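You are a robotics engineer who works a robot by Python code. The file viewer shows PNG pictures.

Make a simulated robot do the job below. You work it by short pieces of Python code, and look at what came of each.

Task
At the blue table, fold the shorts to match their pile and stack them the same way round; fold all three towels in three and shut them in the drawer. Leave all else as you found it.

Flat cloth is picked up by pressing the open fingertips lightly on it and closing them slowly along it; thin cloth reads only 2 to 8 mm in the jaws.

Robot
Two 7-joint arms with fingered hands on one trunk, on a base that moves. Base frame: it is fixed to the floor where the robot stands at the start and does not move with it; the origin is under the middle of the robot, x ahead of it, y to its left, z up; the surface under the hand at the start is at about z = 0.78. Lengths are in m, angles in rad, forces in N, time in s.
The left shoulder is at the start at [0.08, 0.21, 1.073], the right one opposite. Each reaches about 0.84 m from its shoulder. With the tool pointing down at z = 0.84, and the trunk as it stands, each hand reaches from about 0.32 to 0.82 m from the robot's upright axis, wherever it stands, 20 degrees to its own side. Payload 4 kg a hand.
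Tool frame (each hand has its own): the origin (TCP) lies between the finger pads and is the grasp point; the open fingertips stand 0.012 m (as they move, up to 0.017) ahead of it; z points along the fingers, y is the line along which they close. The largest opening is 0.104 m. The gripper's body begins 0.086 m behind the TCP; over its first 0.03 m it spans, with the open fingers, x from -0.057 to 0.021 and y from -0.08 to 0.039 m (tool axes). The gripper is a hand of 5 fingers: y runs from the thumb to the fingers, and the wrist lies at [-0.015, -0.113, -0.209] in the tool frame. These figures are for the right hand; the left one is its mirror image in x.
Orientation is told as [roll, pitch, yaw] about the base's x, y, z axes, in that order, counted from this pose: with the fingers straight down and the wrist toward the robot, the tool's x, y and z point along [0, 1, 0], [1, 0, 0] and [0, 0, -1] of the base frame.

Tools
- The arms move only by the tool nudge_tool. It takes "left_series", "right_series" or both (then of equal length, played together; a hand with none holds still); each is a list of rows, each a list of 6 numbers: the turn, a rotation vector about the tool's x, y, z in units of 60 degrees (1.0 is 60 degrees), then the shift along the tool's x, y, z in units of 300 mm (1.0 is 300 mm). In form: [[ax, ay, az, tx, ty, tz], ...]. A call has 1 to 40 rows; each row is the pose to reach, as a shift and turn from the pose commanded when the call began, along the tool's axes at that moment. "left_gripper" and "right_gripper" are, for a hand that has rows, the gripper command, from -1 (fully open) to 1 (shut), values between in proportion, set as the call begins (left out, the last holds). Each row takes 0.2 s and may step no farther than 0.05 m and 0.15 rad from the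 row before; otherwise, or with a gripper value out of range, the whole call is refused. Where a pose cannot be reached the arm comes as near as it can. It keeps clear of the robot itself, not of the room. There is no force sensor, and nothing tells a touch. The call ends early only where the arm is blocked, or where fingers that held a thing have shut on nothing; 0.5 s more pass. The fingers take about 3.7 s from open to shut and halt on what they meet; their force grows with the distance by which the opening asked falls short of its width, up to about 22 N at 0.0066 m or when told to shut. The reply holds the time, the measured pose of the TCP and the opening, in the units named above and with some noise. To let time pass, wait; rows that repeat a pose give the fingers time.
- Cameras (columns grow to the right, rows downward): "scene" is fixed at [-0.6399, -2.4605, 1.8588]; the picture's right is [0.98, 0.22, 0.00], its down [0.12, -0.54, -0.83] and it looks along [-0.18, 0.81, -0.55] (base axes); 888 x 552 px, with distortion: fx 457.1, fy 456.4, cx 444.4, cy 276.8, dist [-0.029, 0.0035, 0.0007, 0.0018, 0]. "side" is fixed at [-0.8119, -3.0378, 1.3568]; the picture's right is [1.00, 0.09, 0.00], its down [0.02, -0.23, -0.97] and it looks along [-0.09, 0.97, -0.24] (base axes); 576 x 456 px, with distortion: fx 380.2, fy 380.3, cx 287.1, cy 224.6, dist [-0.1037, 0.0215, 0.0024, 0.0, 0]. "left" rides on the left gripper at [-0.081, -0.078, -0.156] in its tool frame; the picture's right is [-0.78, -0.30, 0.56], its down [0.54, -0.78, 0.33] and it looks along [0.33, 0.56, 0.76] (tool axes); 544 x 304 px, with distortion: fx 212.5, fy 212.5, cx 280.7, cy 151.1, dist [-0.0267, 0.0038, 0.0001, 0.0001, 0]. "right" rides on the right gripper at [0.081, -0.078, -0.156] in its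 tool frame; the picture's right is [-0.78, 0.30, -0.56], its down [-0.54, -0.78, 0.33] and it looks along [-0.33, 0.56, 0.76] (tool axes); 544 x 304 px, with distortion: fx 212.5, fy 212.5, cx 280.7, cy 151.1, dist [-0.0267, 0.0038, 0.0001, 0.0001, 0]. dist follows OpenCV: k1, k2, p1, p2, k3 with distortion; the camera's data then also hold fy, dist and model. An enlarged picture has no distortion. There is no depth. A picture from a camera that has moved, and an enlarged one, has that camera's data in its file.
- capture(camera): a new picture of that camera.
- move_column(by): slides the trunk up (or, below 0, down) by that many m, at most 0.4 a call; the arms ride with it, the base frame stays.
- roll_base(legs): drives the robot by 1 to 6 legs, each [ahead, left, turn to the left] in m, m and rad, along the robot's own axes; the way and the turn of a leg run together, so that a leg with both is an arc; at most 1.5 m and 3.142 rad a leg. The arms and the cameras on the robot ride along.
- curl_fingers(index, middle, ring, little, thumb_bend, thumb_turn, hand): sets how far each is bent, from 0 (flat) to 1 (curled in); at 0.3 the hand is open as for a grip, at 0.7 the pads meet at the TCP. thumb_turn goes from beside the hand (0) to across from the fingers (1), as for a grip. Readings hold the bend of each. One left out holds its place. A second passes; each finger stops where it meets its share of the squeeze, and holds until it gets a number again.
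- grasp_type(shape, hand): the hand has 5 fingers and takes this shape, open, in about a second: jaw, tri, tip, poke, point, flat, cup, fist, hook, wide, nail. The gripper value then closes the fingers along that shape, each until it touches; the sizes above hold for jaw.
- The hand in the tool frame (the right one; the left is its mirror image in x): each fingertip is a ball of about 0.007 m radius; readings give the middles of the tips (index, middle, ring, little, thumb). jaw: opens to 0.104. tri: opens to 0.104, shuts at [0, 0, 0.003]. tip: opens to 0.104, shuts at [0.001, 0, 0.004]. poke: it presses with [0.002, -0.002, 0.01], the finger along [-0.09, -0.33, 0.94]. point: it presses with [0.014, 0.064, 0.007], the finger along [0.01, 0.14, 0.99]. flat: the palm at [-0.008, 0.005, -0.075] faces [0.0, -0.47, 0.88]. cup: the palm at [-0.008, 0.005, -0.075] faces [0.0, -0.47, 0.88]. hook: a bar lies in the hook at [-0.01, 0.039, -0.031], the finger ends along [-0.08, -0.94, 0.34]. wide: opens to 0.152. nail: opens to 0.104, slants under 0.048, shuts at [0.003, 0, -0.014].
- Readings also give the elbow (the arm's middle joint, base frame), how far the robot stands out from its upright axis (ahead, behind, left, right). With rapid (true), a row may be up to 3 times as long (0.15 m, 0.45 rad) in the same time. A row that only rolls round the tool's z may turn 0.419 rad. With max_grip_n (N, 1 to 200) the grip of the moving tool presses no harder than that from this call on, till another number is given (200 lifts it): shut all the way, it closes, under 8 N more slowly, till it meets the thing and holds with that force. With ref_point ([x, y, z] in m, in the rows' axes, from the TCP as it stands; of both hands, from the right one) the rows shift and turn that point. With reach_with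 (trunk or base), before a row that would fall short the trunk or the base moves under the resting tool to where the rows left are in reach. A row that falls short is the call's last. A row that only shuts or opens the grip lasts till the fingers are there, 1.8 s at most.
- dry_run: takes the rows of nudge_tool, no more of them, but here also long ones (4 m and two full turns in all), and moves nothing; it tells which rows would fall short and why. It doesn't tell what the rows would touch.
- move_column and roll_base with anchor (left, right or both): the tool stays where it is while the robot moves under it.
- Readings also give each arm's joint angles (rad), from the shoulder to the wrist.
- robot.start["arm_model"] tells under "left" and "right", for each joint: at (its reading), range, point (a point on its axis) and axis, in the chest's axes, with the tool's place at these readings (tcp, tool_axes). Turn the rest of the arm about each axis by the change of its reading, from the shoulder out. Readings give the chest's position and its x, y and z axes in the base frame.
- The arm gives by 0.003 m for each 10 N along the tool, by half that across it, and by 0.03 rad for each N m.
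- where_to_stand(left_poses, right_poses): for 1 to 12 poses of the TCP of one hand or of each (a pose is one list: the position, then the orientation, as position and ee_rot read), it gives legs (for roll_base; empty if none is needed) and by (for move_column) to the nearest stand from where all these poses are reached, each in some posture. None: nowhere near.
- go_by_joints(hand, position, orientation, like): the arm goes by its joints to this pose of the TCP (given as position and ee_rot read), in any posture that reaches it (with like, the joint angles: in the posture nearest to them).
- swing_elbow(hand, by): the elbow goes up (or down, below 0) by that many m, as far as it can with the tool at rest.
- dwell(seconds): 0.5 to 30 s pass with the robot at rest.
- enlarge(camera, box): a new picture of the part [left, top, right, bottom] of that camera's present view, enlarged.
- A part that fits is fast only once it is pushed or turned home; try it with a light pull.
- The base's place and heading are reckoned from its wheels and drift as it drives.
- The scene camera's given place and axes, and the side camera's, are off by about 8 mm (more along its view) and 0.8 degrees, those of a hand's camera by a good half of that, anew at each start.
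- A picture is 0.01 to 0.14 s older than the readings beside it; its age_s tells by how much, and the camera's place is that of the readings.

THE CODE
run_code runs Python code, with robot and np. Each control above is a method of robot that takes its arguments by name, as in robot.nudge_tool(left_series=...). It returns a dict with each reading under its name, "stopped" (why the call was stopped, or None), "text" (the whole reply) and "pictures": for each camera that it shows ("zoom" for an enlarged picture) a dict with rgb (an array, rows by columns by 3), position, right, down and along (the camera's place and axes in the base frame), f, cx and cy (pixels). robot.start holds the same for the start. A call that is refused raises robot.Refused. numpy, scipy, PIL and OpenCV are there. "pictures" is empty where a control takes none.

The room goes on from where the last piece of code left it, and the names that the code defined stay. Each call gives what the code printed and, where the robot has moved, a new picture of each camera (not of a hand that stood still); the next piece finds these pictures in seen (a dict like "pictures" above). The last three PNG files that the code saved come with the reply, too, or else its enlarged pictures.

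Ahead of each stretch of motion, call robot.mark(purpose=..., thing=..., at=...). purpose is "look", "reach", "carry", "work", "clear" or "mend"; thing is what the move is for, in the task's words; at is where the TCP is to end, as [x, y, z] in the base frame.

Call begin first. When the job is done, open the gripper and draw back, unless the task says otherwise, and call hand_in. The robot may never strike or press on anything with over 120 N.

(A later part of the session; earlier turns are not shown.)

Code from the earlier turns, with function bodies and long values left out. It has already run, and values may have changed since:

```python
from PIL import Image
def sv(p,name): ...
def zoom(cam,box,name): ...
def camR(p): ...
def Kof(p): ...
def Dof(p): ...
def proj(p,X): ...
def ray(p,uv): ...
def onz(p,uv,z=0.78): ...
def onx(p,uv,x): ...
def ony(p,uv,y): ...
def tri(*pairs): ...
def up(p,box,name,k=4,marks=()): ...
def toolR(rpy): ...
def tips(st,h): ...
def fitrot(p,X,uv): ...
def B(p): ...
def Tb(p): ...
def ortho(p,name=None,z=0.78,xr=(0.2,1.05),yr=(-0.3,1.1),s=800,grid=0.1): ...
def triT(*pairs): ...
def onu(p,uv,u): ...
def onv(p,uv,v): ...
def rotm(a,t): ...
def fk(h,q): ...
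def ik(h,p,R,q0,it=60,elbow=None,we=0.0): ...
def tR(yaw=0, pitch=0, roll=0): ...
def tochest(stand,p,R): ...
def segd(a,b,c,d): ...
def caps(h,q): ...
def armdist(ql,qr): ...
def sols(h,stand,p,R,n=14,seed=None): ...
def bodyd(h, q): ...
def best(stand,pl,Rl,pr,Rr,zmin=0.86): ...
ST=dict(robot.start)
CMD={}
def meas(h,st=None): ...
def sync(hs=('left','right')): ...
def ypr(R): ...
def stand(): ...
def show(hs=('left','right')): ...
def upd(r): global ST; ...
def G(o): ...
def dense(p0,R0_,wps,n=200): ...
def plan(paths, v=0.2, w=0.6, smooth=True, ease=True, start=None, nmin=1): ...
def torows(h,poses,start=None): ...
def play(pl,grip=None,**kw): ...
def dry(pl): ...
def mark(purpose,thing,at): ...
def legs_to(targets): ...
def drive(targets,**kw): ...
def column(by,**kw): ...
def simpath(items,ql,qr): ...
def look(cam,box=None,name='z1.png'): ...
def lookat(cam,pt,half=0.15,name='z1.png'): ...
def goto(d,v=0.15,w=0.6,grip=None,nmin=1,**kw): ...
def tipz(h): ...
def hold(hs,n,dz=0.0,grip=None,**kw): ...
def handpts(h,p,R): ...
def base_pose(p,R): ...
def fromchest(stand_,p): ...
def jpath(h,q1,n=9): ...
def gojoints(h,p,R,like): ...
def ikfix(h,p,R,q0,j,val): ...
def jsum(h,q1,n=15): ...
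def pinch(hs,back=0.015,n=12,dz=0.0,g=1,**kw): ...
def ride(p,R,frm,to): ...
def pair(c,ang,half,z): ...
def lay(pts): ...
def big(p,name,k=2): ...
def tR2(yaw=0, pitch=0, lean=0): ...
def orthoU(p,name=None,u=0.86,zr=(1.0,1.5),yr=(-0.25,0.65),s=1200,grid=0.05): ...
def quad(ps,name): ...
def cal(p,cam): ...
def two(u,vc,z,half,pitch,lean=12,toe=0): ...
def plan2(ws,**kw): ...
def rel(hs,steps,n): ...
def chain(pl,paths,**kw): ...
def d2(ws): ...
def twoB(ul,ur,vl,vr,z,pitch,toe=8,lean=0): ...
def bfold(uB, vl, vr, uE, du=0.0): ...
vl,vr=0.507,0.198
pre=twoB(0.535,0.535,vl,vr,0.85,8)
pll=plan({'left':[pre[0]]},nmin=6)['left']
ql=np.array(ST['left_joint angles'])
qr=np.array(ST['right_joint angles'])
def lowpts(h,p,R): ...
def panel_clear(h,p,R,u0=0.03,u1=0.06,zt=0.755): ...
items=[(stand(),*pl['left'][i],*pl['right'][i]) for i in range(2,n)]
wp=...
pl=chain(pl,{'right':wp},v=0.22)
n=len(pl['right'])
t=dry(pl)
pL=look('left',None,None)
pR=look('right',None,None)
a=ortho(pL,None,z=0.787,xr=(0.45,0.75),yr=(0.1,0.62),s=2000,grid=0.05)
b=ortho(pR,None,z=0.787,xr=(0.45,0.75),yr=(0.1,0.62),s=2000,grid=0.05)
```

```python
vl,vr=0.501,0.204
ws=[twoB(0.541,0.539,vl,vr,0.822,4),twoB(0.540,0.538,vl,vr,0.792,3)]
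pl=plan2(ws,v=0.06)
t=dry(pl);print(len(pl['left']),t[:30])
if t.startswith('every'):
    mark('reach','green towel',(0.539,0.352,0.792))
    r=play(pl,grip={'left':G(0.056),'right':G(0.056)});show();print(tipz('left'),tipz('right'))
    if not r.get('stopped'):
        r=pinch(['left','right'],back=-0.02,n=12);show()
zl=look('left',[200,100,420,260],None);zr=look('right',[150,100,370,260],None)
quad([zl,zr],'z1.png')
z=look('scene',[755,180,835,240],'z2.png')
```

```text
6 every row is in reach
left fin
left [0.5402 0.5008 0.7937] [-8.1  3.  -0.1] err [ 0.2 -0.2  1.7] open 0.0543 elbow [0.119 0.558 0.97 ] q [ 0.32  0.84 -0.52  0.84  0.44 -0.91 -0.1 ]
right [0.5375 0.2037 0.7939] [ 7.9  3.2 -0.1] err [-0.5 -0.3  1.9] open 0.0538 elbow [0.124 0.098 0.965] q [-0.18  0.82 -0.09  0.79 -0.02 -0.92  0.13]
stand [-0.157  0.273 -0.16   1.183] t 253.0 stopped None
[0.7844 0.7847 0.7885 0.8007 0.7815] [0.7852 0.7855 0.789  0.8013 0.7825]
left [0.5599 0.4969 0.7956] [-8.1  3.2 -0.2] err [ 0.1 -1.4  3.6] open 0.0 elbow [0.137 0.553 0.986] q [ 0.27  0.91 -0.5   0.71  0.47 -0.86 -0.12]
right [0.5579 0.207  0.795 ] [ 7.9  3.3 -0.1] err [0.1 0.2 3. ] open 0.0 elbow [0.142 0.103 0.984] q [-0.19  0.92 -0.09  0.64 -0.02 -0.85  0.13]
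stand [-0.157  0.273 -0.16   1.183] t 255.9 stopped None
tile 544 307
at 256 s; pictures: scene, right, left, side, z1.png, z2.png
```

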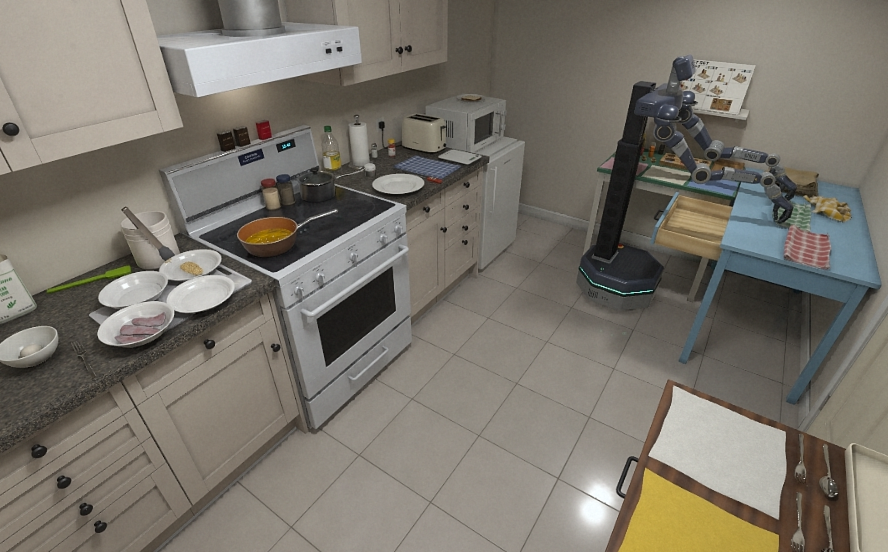

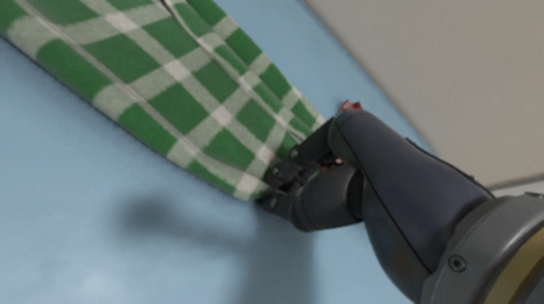

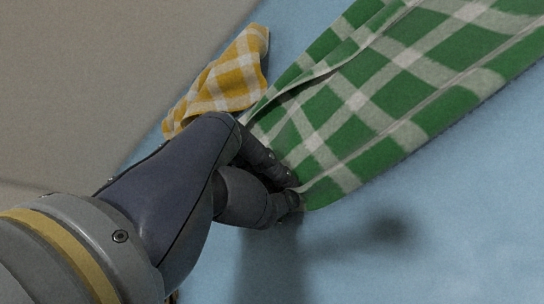

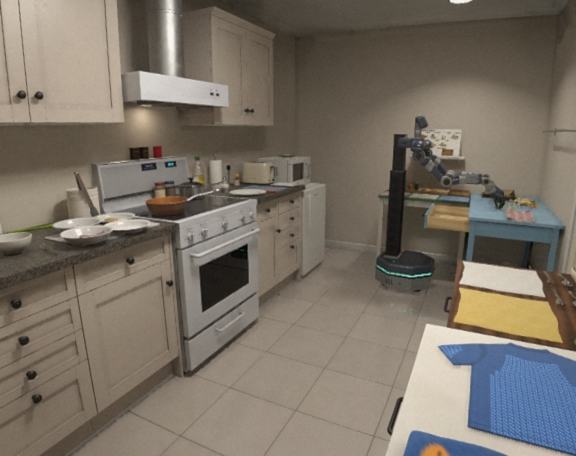

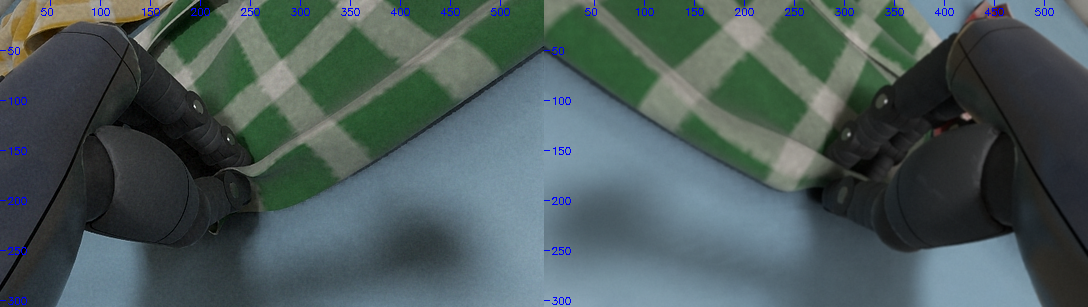

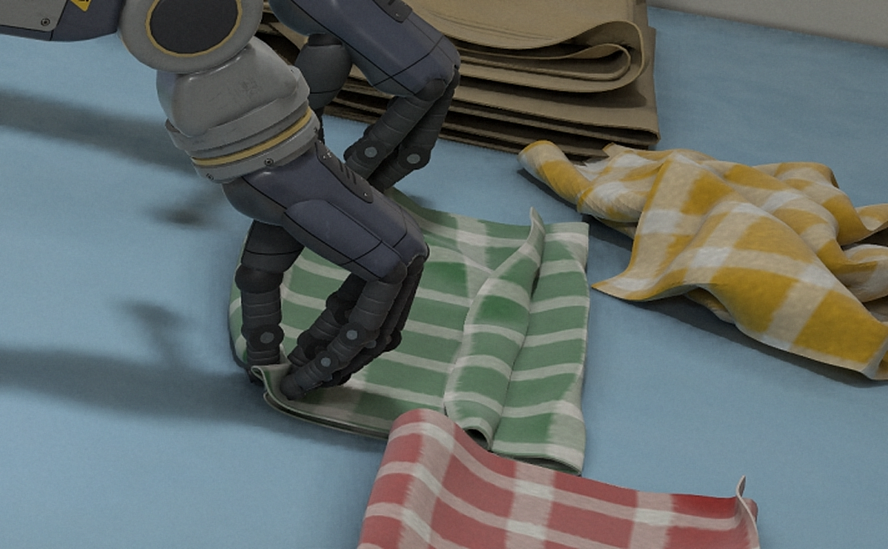

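```python
vl,vr=0.4995,0.2055
ws=[twoB(0.562,0.56,vl,vr,0.82,3),twoB(0.572,0.572,vl,vr,0.875,4)]
pl=plan2(ws,v=0.1)
t=dry(pl);print(len(pl['left']),t[:30])
if t.startswith('every'):
    mark('carry','green towel',(0.14,0.13,0.68))
    r=play(pl);show()
z=look('scene',[765,175,835,235],'z2.png');zs=look('side',[480,185,530,225],'z3.png')
```

```text
6 every row is in reach
left fin
left [0.5719 0.4992 0.8754] [-8.1  3.9  0. ] err [-0.1 -0.3  0.4] open 0.0 elbow [0.152 0.56  1.008] q [ 0.28  1.01 -0.48  0.81  0.46 -1.03 -0.08]
right [0.5719 0.2053 0.8753] [7.8 3.7 0.1] err [-0.1 -0.2  0.3] open 0.0 elbow [0.161 0.104 1.008] q [-0.18  1.01 -0.08  0.73 -0.   -1.03  0.11]
stand [-0.157  0.273 -0.16   1.183] t 258.2 stopped None
at 258 s; pictures: scene, right, left, side, z2.png, z3.png
```

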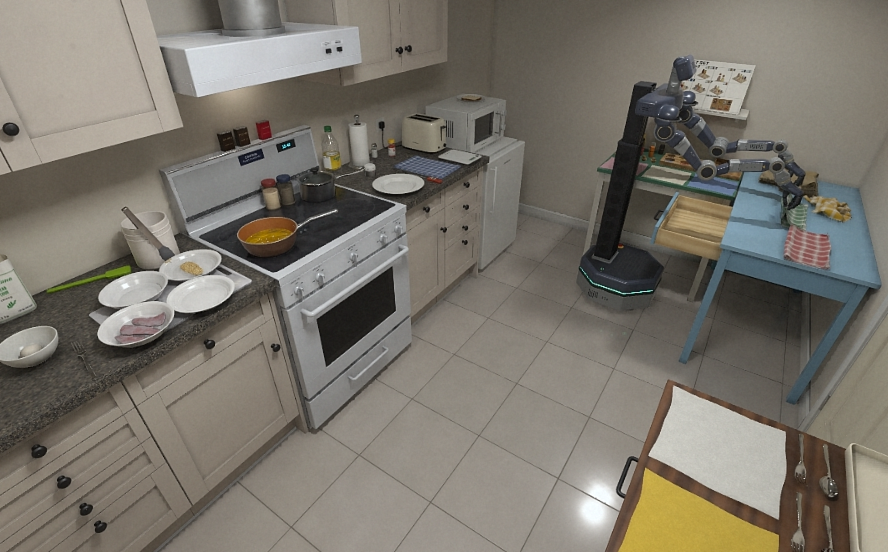

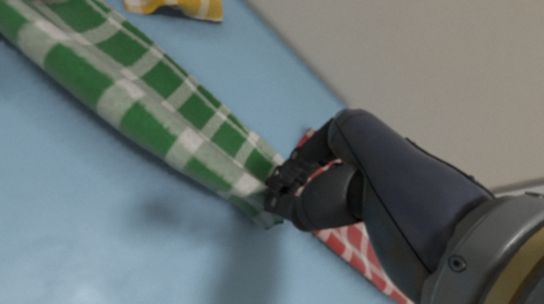

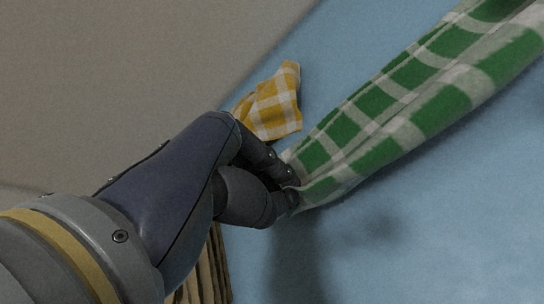

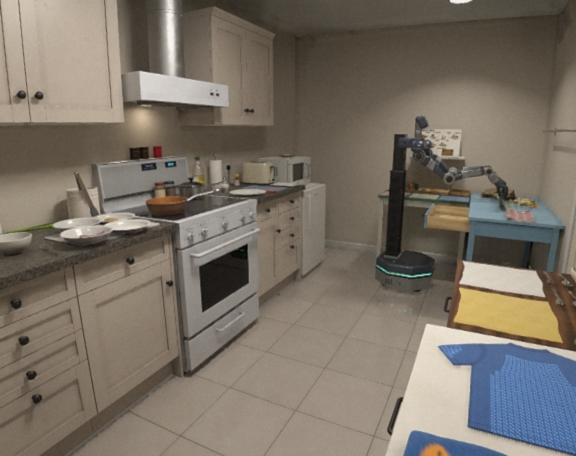

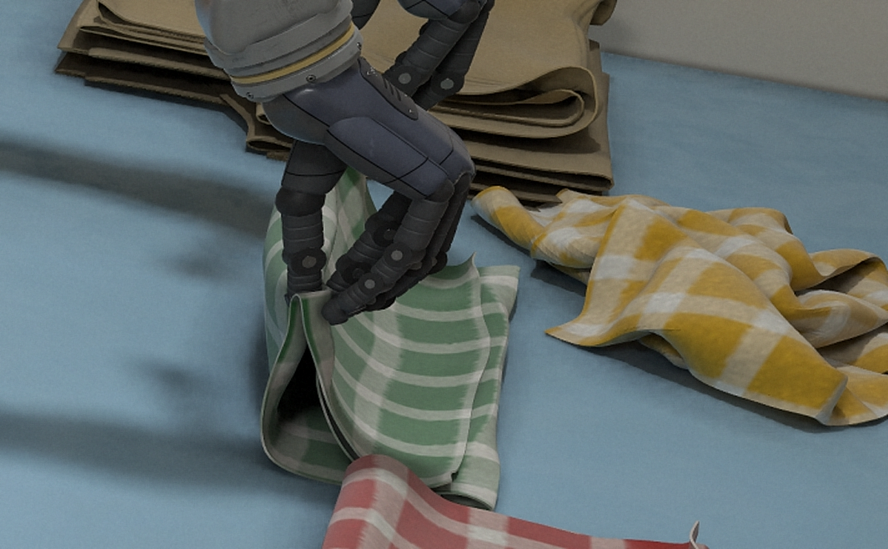

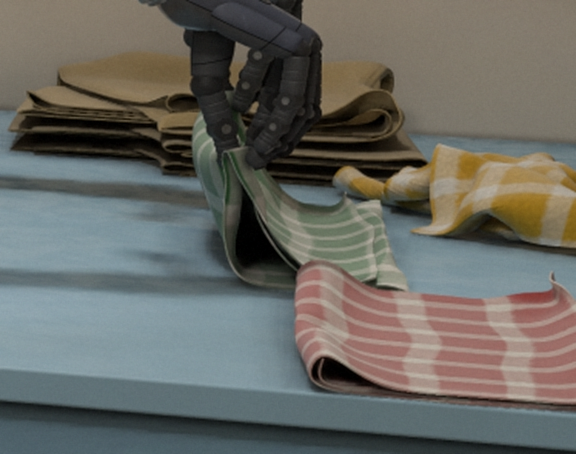

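```python
hw=0.147
def pk(u,vc,z,pitch,hw=hw,toe=8): return twoB(u,u,vc+hw,vc-hw,z,pitch,toe=toe)
ws=[pk(0.56,0.352,0.93,9),pk(0.49,0.345,0.963,15),pk(0.39,0.315,0.965,18),pk(0.305,0.28,0.955,20)]
pl=plan2(ws,v=0.14)
t=dry(pl);print(len(pl['left']),t[:30])
S0=stand();S1=(-0.157,0.123,0,S0[3])
ql=np.array(ST['left_joint angles']);qr=np.array(ST['right_joint angles'])
items=[(S0,*pl['left'][i],*pl['right'][i]) for i in list(range(1,len(pl['left']),3))+[-1]]
for w in [pk(0.305,0.13,0.955,20),pk(0.312,0.13,0.83,12),pk(0.27,0.13,0.78,8),pk(0.21,0.13,0.72,6),pk(0.14,0.13,0.68,4),pk(0.14,0.13,0.8,4)]:
    items.append((S1,np.array(w[0][0]),w[0][1],np.array(w[1][0]),w[1][1]))
simpath(items,ql,qr)
```

```text
13 every row is in reach
left fin
[0.56 0.5  0.92] [0.56 0.21 0.92] err 0.000 0.000 arm 0.101 body 0.285 elz 1.00 1.00 [ 0.3  1.  -0.5  1.   0.5 -1.1 -0.1] [-0.2  1.  -0.1  0.9 -0.  -1.1  0.1]
[0.5  0.49 0.96] [0.5  0.2  0.96] err 0.000 0.000 arm 0.105 body 0.276 elz 0.96 0.95 [ 0.4  0.8 -0.5  1.4  0.4 -1.2  0. ] [-0.2  0.8 -0.1  1.4 -0.  -1.3  0.1]
[0.42 0.47 0.96] [0.42 0.18 0.96] err 0.000 0.000 arm 0.107 body 0.250 elz 0.92 0.91 [ 0.5  0.6 -0.5  1.8  0.3 -1.3  0.1] [-0.2  0.5 -0.1  1.8 -0.  -1.4  0.1]
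[0.34 0.44 0.96] [0.34 0.15 0.96] err 0.000 0.000 arm 0.108 body 0.196 elz 0.89 0.89 [ 0.5  0.3 -0.6  2.1  0.2 -1.4  0.1] [-0.1  0.3 -0.1  2.1 -0.  -1.4  0.1]
[0.3  0.43 0.96] [0.3  0.13 0.96] err 0.000 0.000 arm 0.109 body 0.160 elz 0.88 0.88 [ 0.5  0.1 -0.6  2.3  0.1 -1.4  0. ] [-0.1  0.1 -0.1  2.2  0.  -1.4  0. ]
[0.3  0.28 0.96] [ 0.3  -0.02  0.96] err 0.000 0.000 arm 0.109 body 0.161 elz 0.88 0.88 [ 0.5  0.1 -0.7  2.3  0.1 -1.4  0. ] [-0.1  0.1 -0.1  2.2  0.  -1.4  0. ]
[0.31 0.28 0.83] [ 0.31 -0.02  0.83] err 0.000 0.000 arm 0.104 body 0.156 elz 0.88 0.88 [ 0.6 -0.1 -0.7  2.   0.  -1.1 -0.1] [-0.1 -0.  -0.1  2.   0.  -1.1 -0. ]
[0.27 0.28 0.78] [ 0.27 -0.02  0.78] err 0.000 0.000 arm 0.101 body 0.121 elz 0.90 0.89 [ 0.6 -0.3 -0.6  2.   0.  -1.  -0.2] [-0.1 -0.2 -0.1  2.  -0.  -1.   0. ]
[0.21 0.28 0.72] [ 0.21 -0.02  0.72] err 0.000 0.000 arm 0.100 body 0.073 elz 0.93 0.92 [ 0.6 -0.5 -0.4  1.9  0.1 -0.8 -0.5] [-0.1 -0.4 -0.1  1.9 -0.1 -0.8  0. ]
[0.14 0.28 0.68] [ 0.14 -0.02  0.68] err 0.000 0.000 arm 0.098 body 0.047 elz 0.97 0.95 [ 0.5 -0.7 -0.3  1.9  0.3 -0.6 -0.7] [-0.1 -0.6 -0.1  1.9 -0.1 -0.5  0.1]
[0.14 0.28 0.8 ] [ 0.14 -0.02  0.8 ] err 0.000 0.000 arm 0.098 body 0.016 elz 0.98 0.96 [ 0.6 -0.8 -0.4  2.3  0.1 -0.9 -0.6] [-0.1 -0.7 -0.2  2.3 -0.1 -0.9  0.1]
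at 258 s; pictures: scene, side
```

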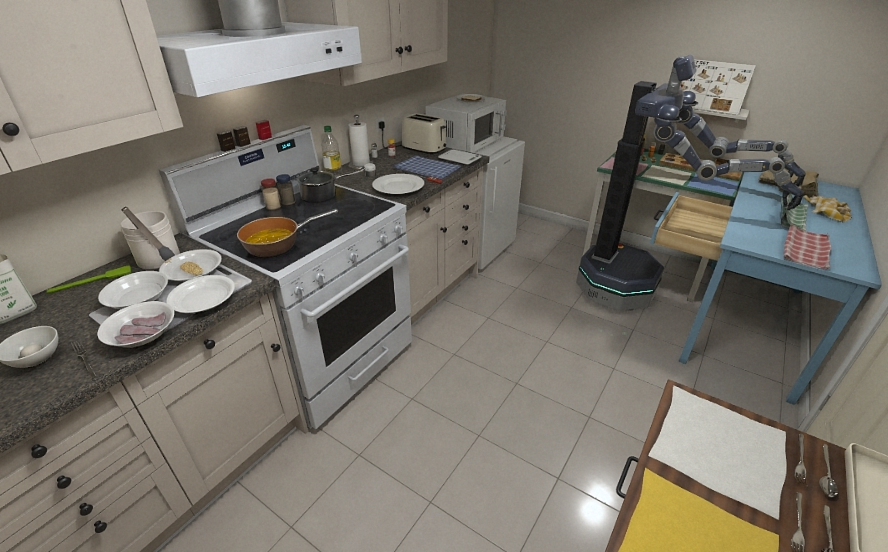

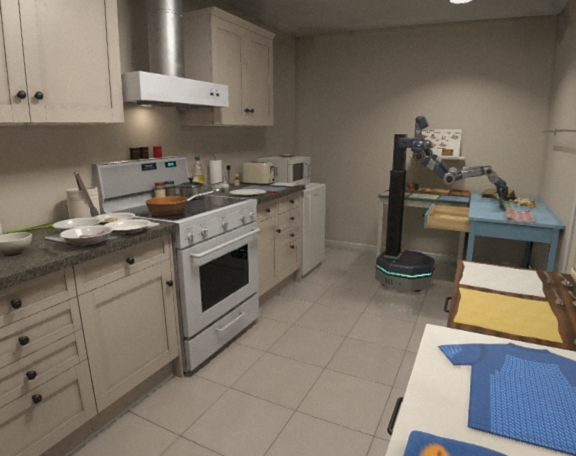

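```python
ws=[pk(0.56,0.352,0.93,9),pk(0.49,0.34,0.963,15),pk(0.42,0.31,0.965,17),pk(0.358,0.28,0.96,18)]
pl=plan2(ws,v=0.14)
t=dry(pl);print(len(pl['left']),t[:30])
if t.startswith('every'):
    r=play(pl)
    if not r.get('stopped'):
        r=drive([(-0.21,0.123,0.0)])
    show()
z=look('scene',[660,150,790,270],'z1.png');zs=look('side',[420,170,500,234],'z2.png')
pL=look('left',None,None);pR=look('right',None,None)
a=ortho(pL,None,z=0.658,xr=(0.0,0.45),yr=(-0.2,0.45),s=1200,grid=0.05);b=ortho(pR,None,z=0.658,xr=(0.0,0.45),yr=(-0.2,0.45),s=1200,grid=0.05)
Image.fromarray(np.hstack([a,b])).save('z3.png')
```

```text
11 every row is in reach
left fin
left [0.305  0.2809 0.9607] [-7.9 18.1 -0.1] err [0. 0. 0.] open 0.0 elbow [-0.051  0.394  0.899] q [ 0.48  0.38 -0.63  2.07  0.15 -1.41  0.15]
right [ 0.3052 -0.0133  0.9608] [ 8.  17.8  0. ] err [0. 0. 0.] open 0.0 elbow [-0.053 -0.078  0.893] q [-0.07  0.33 -0.06  2.06  0.03 -1.43  0.  ]
stand [-0.208  0.132 -0.1    1.183] t 263.1 stopped None
at 264 s; pictures: scene, right, left, side, z1.png, z2.png, z3.png
```

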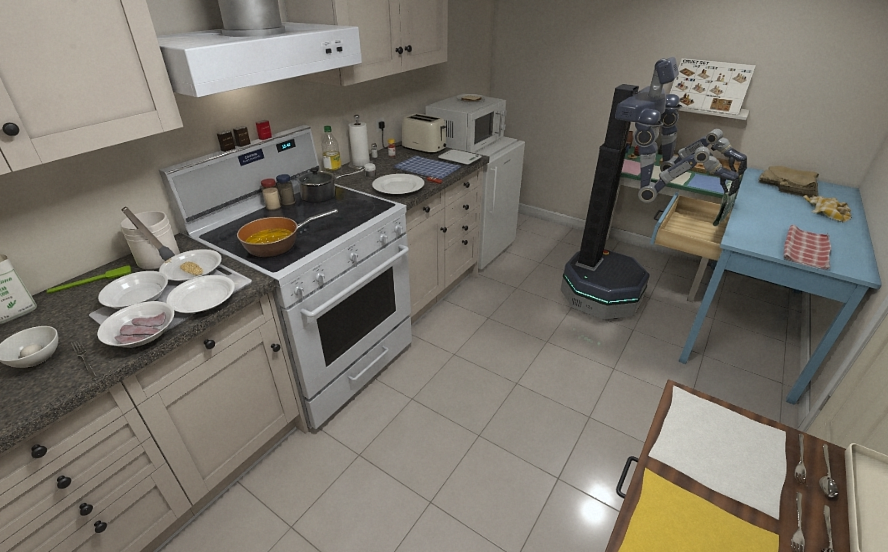

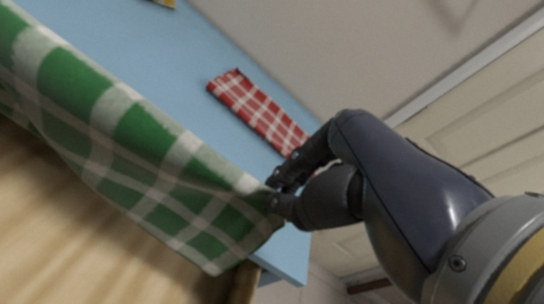

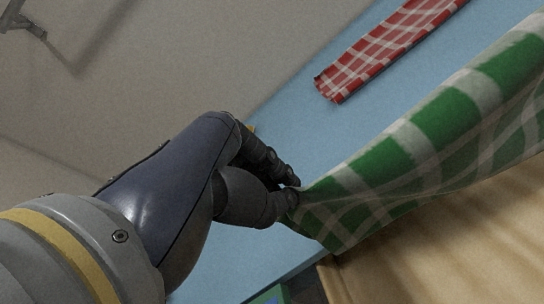

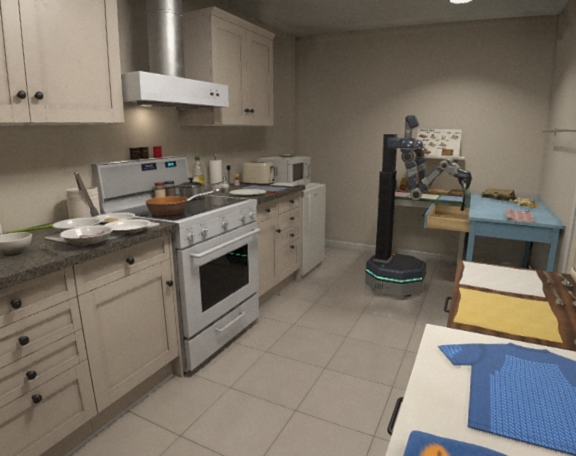

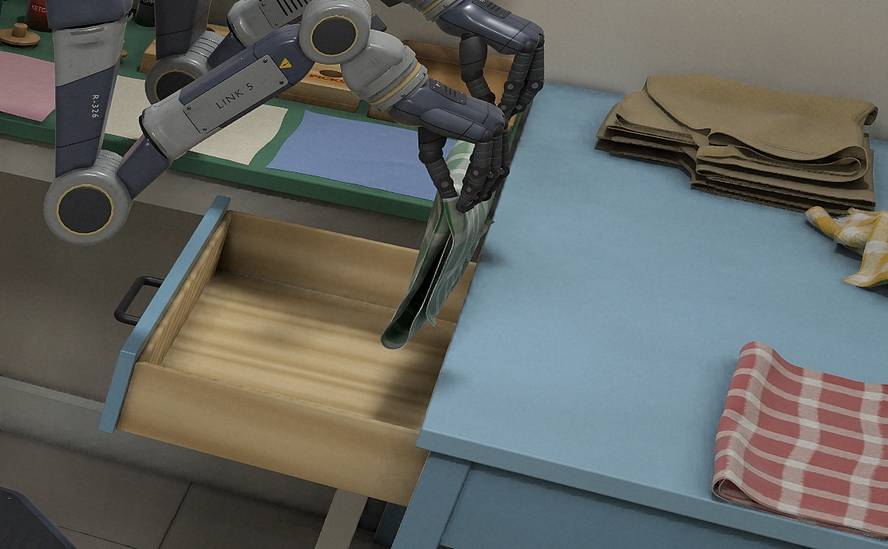

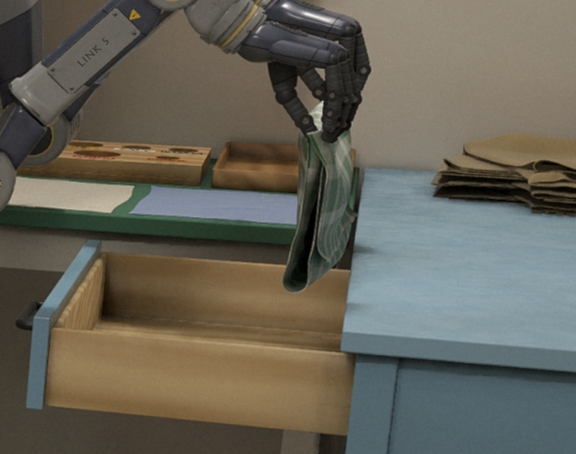

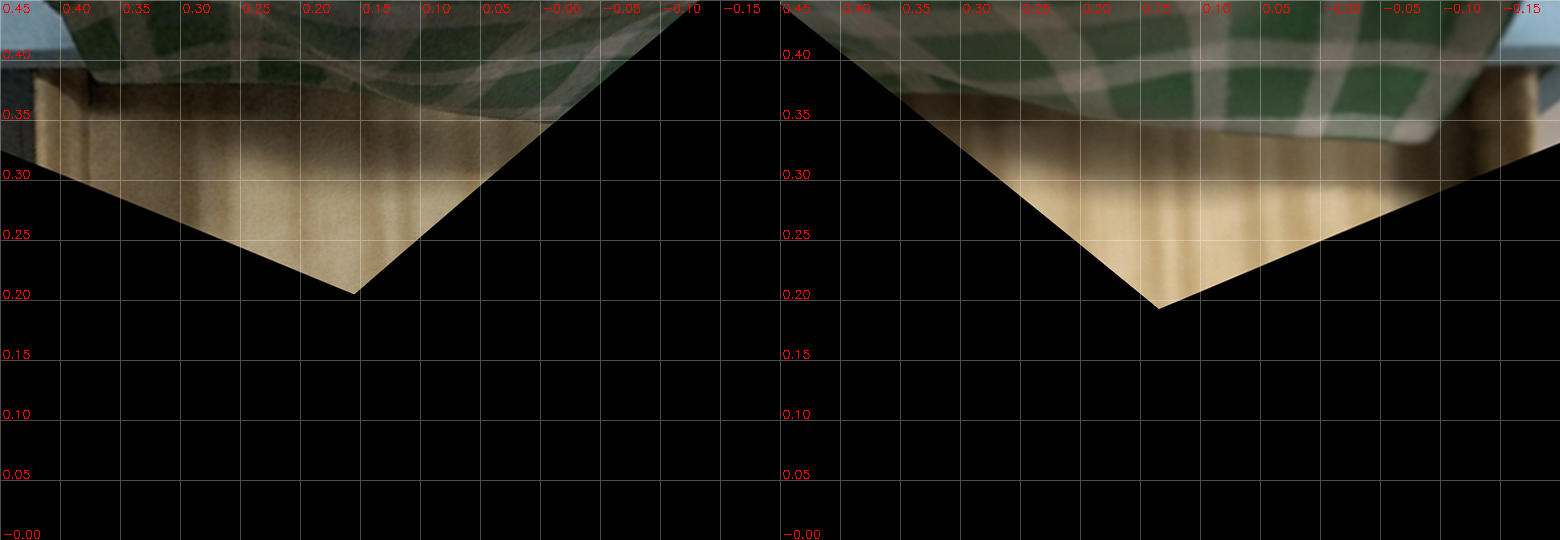

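```python
vc=0.128
ws=[pk(0.293,0.131,0.90,15),pk(0.308,vc,0.835,10),pk(0.275,vc,0.812,6),pk(0.22,vc,0.765,3),pk(0.175,vc,0.715,2),pk(0.142,vc,0.684,2)]
pl=plan2(ws,v=0.12)
t=dry(pl);print(len(pl['left']),t[:30]);print(min(round(panel_clear('right',*w),3) for w in pl['right']))
if t.startswith('every'):
    r=play(pl);show()
z=look('scene',[650,170,750,260],'z1.png');zs=look('side',[415,180,485,236],'z2.png')
pL=look('left',None,None);pR=look('right',None,None)
a=ortho(pL,None,z=0.664,xr=(0.0,0.4),yr=(-0.15,0.4),s=1200,grid=0.05);b=ortho(pR,None,z=0.664,xr=(0.0,0.4),yr=(-0.15,0.4),s=1200,grid=0.05)
Image.fromarray(np.hstack([a,b])).save('z3.png')
```

```text
16 every row is in reach
left fin
0.0
left [0.1429 0.2762 0.6841] [-8.2  2.   0. ] err [0.9 1.2 0.1] open 0.0 elbow [-0.271  0.271  0.926] q [ 0.5  -0.48 -0.39  1.83  0.06 -0.73 -0.39]
right [ 0.1429 -0.0181  0.6839] [8.  2.1 0.1] err [ 0.9  0.9 -0.1] open 0.0 elbow [-0.271 -0.094  0.918] q [-0.07 -0.42 -0.08  1.83 -0.04 -0.72  0.01]
stand [-0.208  0.132 -0.1    1.184] t 268.4 stopped None
at 268 s; pictures: scene, right, left, side, z1.png, z2.png, z3.png
```

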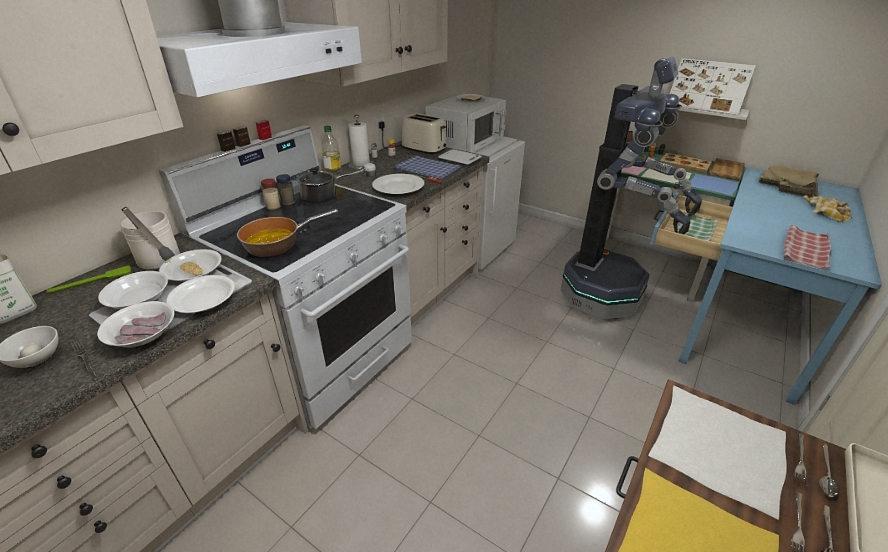

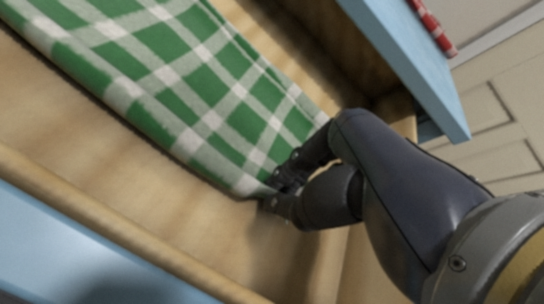

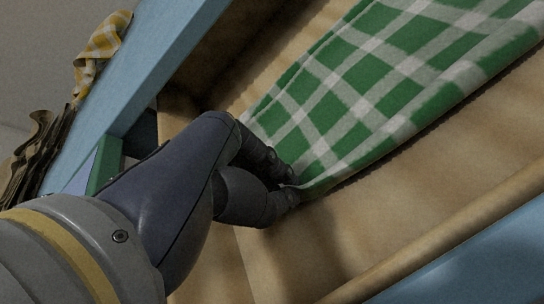

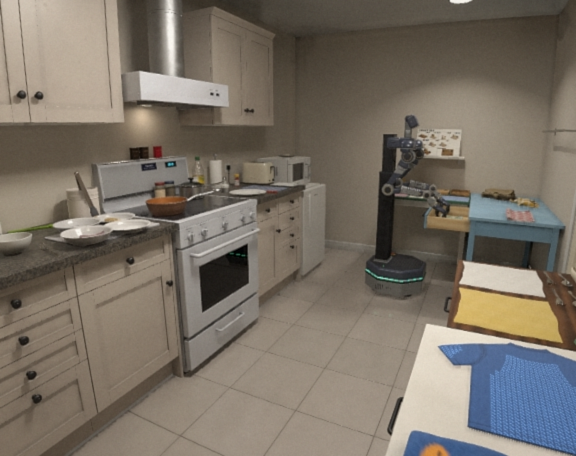

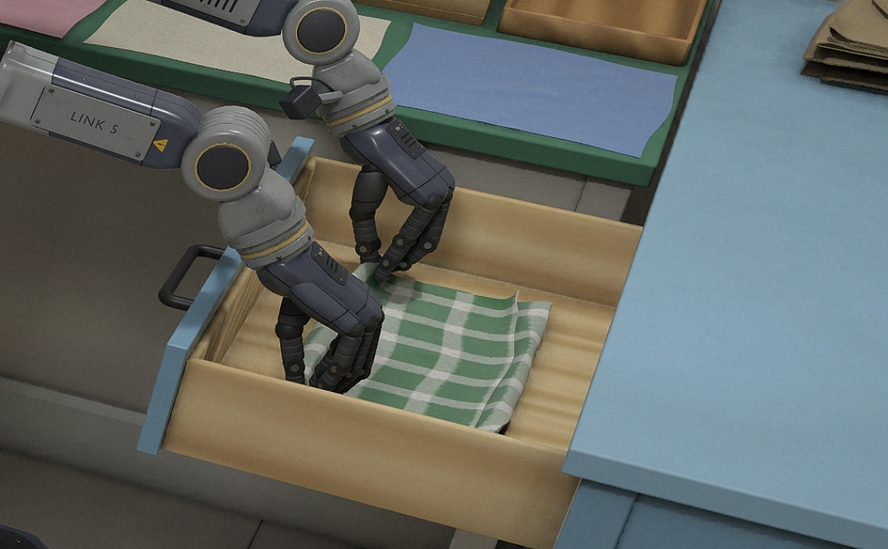

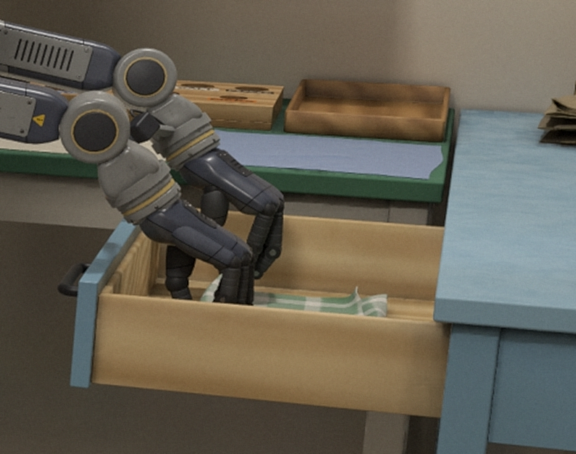

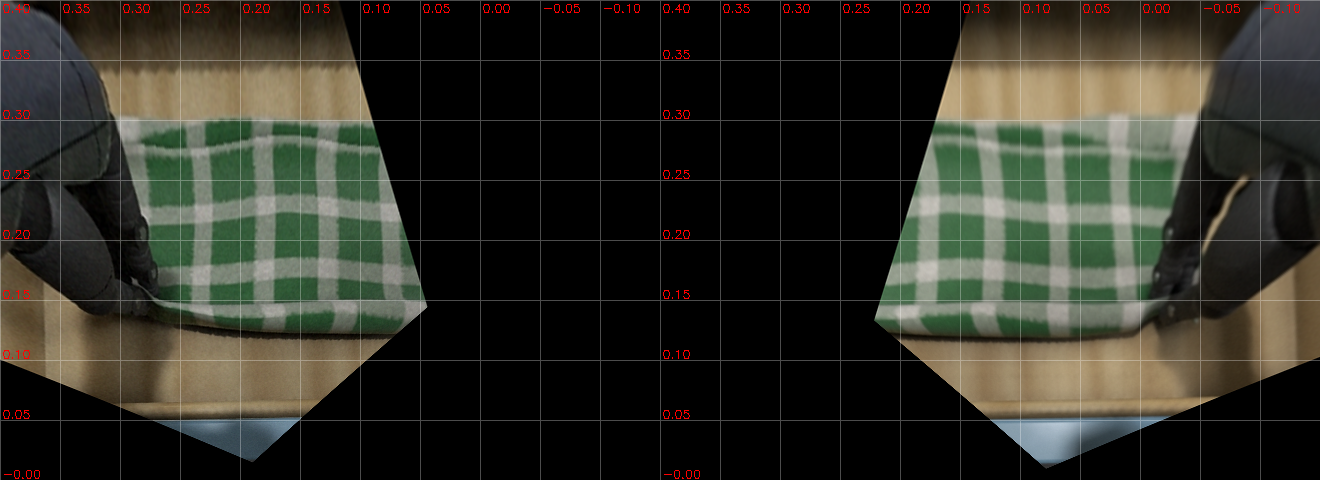

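```python
S0=stand();S1=(-0.06,0.0,0.0,S0[3])
pre=twoB(0.612,0.612,0.137,-0.163,0.865,8)
pre0=tuple(ride(p,R,S1,S0) for p,R in pre)
pl=rel(['left','right'],(-0.002,0,0.0),5)
pl=chain(pl,d2([pk(0.14,vc,0.71,1),pk(0.165,vc,0.77,4),pk(0.25,vc,0.84,10),pk(0.35,vc-0.005,0.865,10),pre0]),v=0.2)
t=dry(pl);print(len(pl['left']),t[:30])
if t.startswith('every'):
    mark('clear','green towel',(0.465,0.12,0.865))
    r=play(pl,grip={'left':G(0.048),'right':G(0.048)});show()
    if not r.get('stopped'):
        mark('reach','red towel',(0.612,-0.013,0.865))
        r=drive([S1[:3]]);show()
z=look('scene',[650,170,750,260],'z1.png')
z2=look('scene',[760,205,850,280],'z2.png')
pL=look('left',None,None);pR=look('right',None,None)
a=ortho(pL,None,z=0.79,xr=(0.52,0.82),yr=(-0.26,0.26),s=2000,grid=0.05);b=ortho(pR,None,z=0.79,xr=(0.52,0.82),yr=(-0.26,0.26),s=2000,grid=0.05)
Image.fromarray(np.vstack([a,b])).save('z3.png')
```

```text
17 every row is in reach
left fin
left [0.4643 0.269  0.8644] [-8.1  7.8 -0.1] err [ 0.1  0.8 -0.6] open 0.0471 elbow [0.056 0.397 0.957] q [ 0.25  0.77 -0.58  1.2   0.28 -1.08  0.18]
right [ 0.4649 -0.0304  0.8651] [8.1 8.1 0. ] err [1.2 1.3 0.1] open 0.0479 elbow [ 0.047 -0.08   0.941] q [-0.02  0.7  -0.04  1.2   0.1  -1.11 -0.09]
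stand [-0.208  0.132 -0.1    1.184] t 273.7 stopped None
left [0.6097 0.139  0.8648] [-7.9  7.8 -0.1] err [0. 0. 0.] open 0.0471 elbow [0.201 0.265 0.957] q [ 0.25  0.77 -0.58  1.2   0.28 -1.08  0.18]
right [ 0.6109 -0.1606  0.865 ] [8.3 8.1 0. ] err [0. 0. 0.] open 0.0479 elbow [ 0.192 -0.212  0.941] q [-0.02  0.7  -0.04  1.2   0.1  -1.12 -0.09]
stand [-0.067 -0.008  0.59   1.184] t 275.9 stopped None
at 276 s; pictures: scene, right, left, side, z1.png, z2.png, z3.png
```

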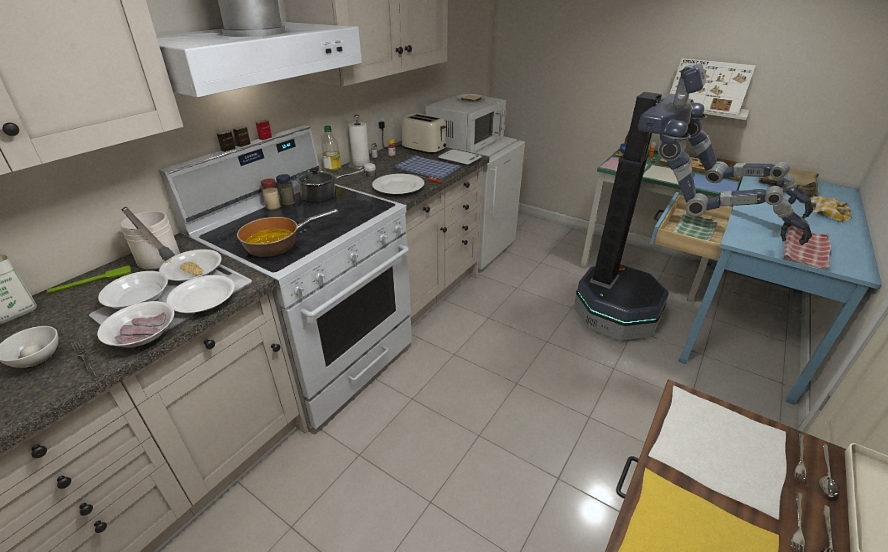

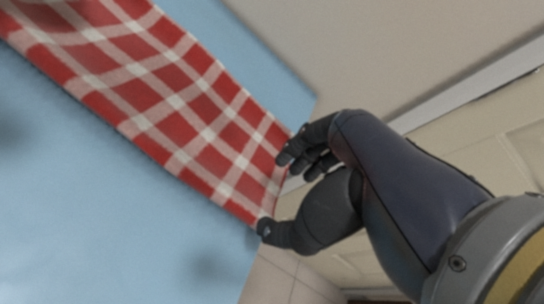

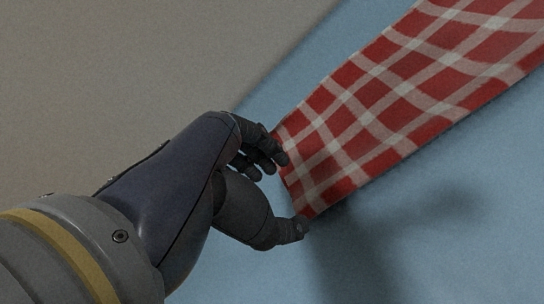

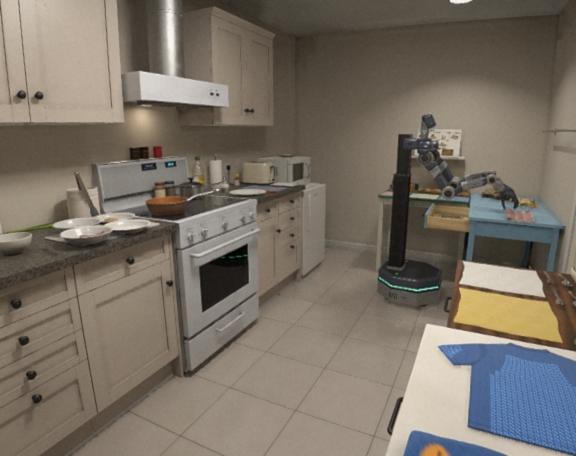

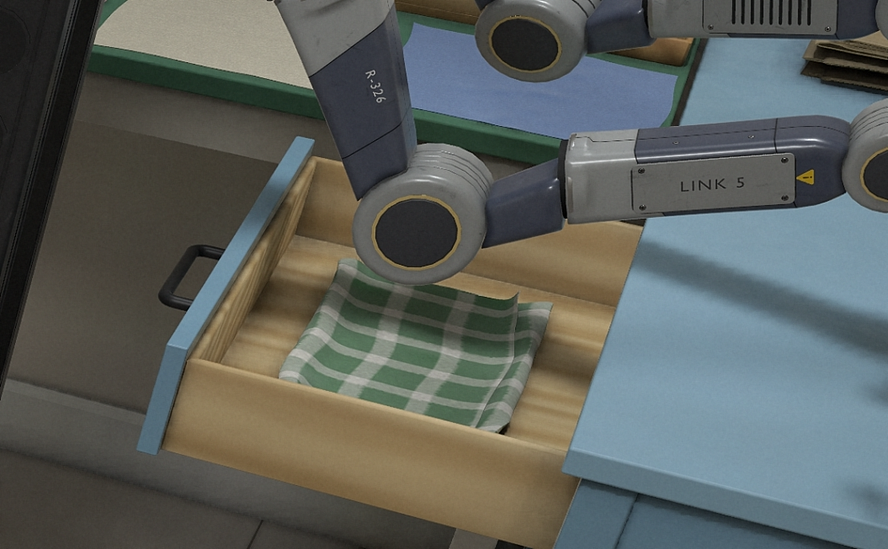

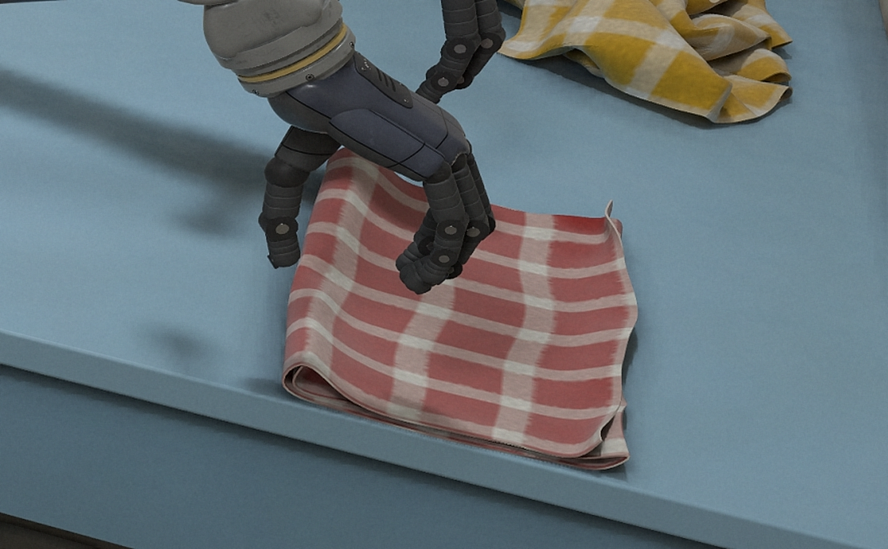

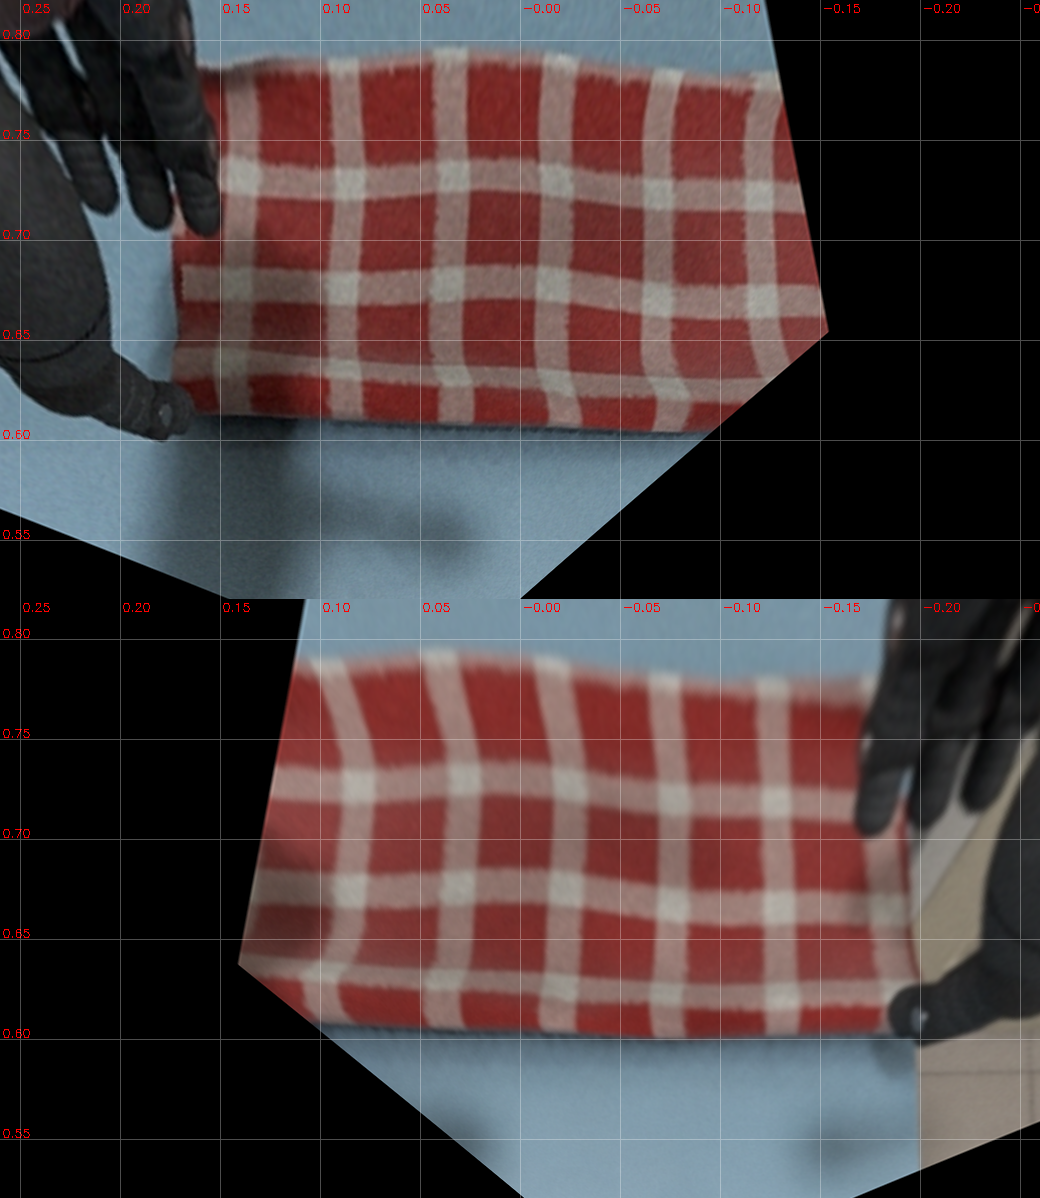

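```python
vl,vr=0.138,-0.158
ws=[twoB(0.634,0.625,vl,vr,0.832,4),twoB(0.635,0.6255,vl,vr,0.792,3)]
pl=plan2(ws,v=0.065)
t=dry(pl);print(len(pl['left']),t[:30])
if t.startswith('every'):
    mark('reach','red towel',(0.63,-0.01,0.792))
    r=play(pl,grip={'left':G(0.059),'right':G(0.059)});show();print(tipz('left'),tipz('right'))
    if not r.get('stopped'):
        r=pinch(['left','right'],back=-0.02,n=12);show()
zl=look('left',[200,100,420,260],None);zr=look('right',[150,100,370,260],None)
quad([zl,zr],'z1.png')
z=look('scene',[765,210,845,275],'z2.png')
```

```text
8 every row is in reach
left fin
left [0.6353 0.1376 0.7937] [-7.9  2.9  0.1] err [ 0.3 -0.4  1.7] open 0.0583 elbow [0.223 0.249 0.973] q [ 0.16  0.85 -0.56  0.83  0.32 -0.9   0.14]
right [ 0.626  -0.1576  0.7938] [ 7.9  3.1 -0.3] err [0.5 0.4 1.8] open 0.0574 elbow [ 0.206 -0.209  0.951] q [-0.03  0.75 -0.04  0.91  0.08 -0.96 -0.09]
stand [-0.067 -0.008  0.59   1.184] t 278.0 stopped None
[0.784  0.7842 0.7879 0.8009 0.7819] [0.7847 0.785  0.7885 0.8012 0.7818]
left [0.6549 0.1351 0.7947] [-7.9  3.   0.1] err [ 0.1 -0.1  2.7] open 0.0 elbow [0.24  0.241 0.99 ] q [ 0.11  0.93 -0.55  0.69  0.35 -0.84  0.11]
right [ 0.6455 -0.1538  0.7952] [ 7.9  3.2 -0.3] err [0.2 1.4 3.2] open 0.0 elbow [ 0.224 -0.207  0.967] q [-0.04  0.83 -0.04  0.78  0.08 -0.91 -0.09]
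stand [-0.067 -0.008  0.59   1.184] t 280.9 stopped None
tile 544 307
at 281 s; pictures: scene, right, left, side, z1.png, z2.png
```

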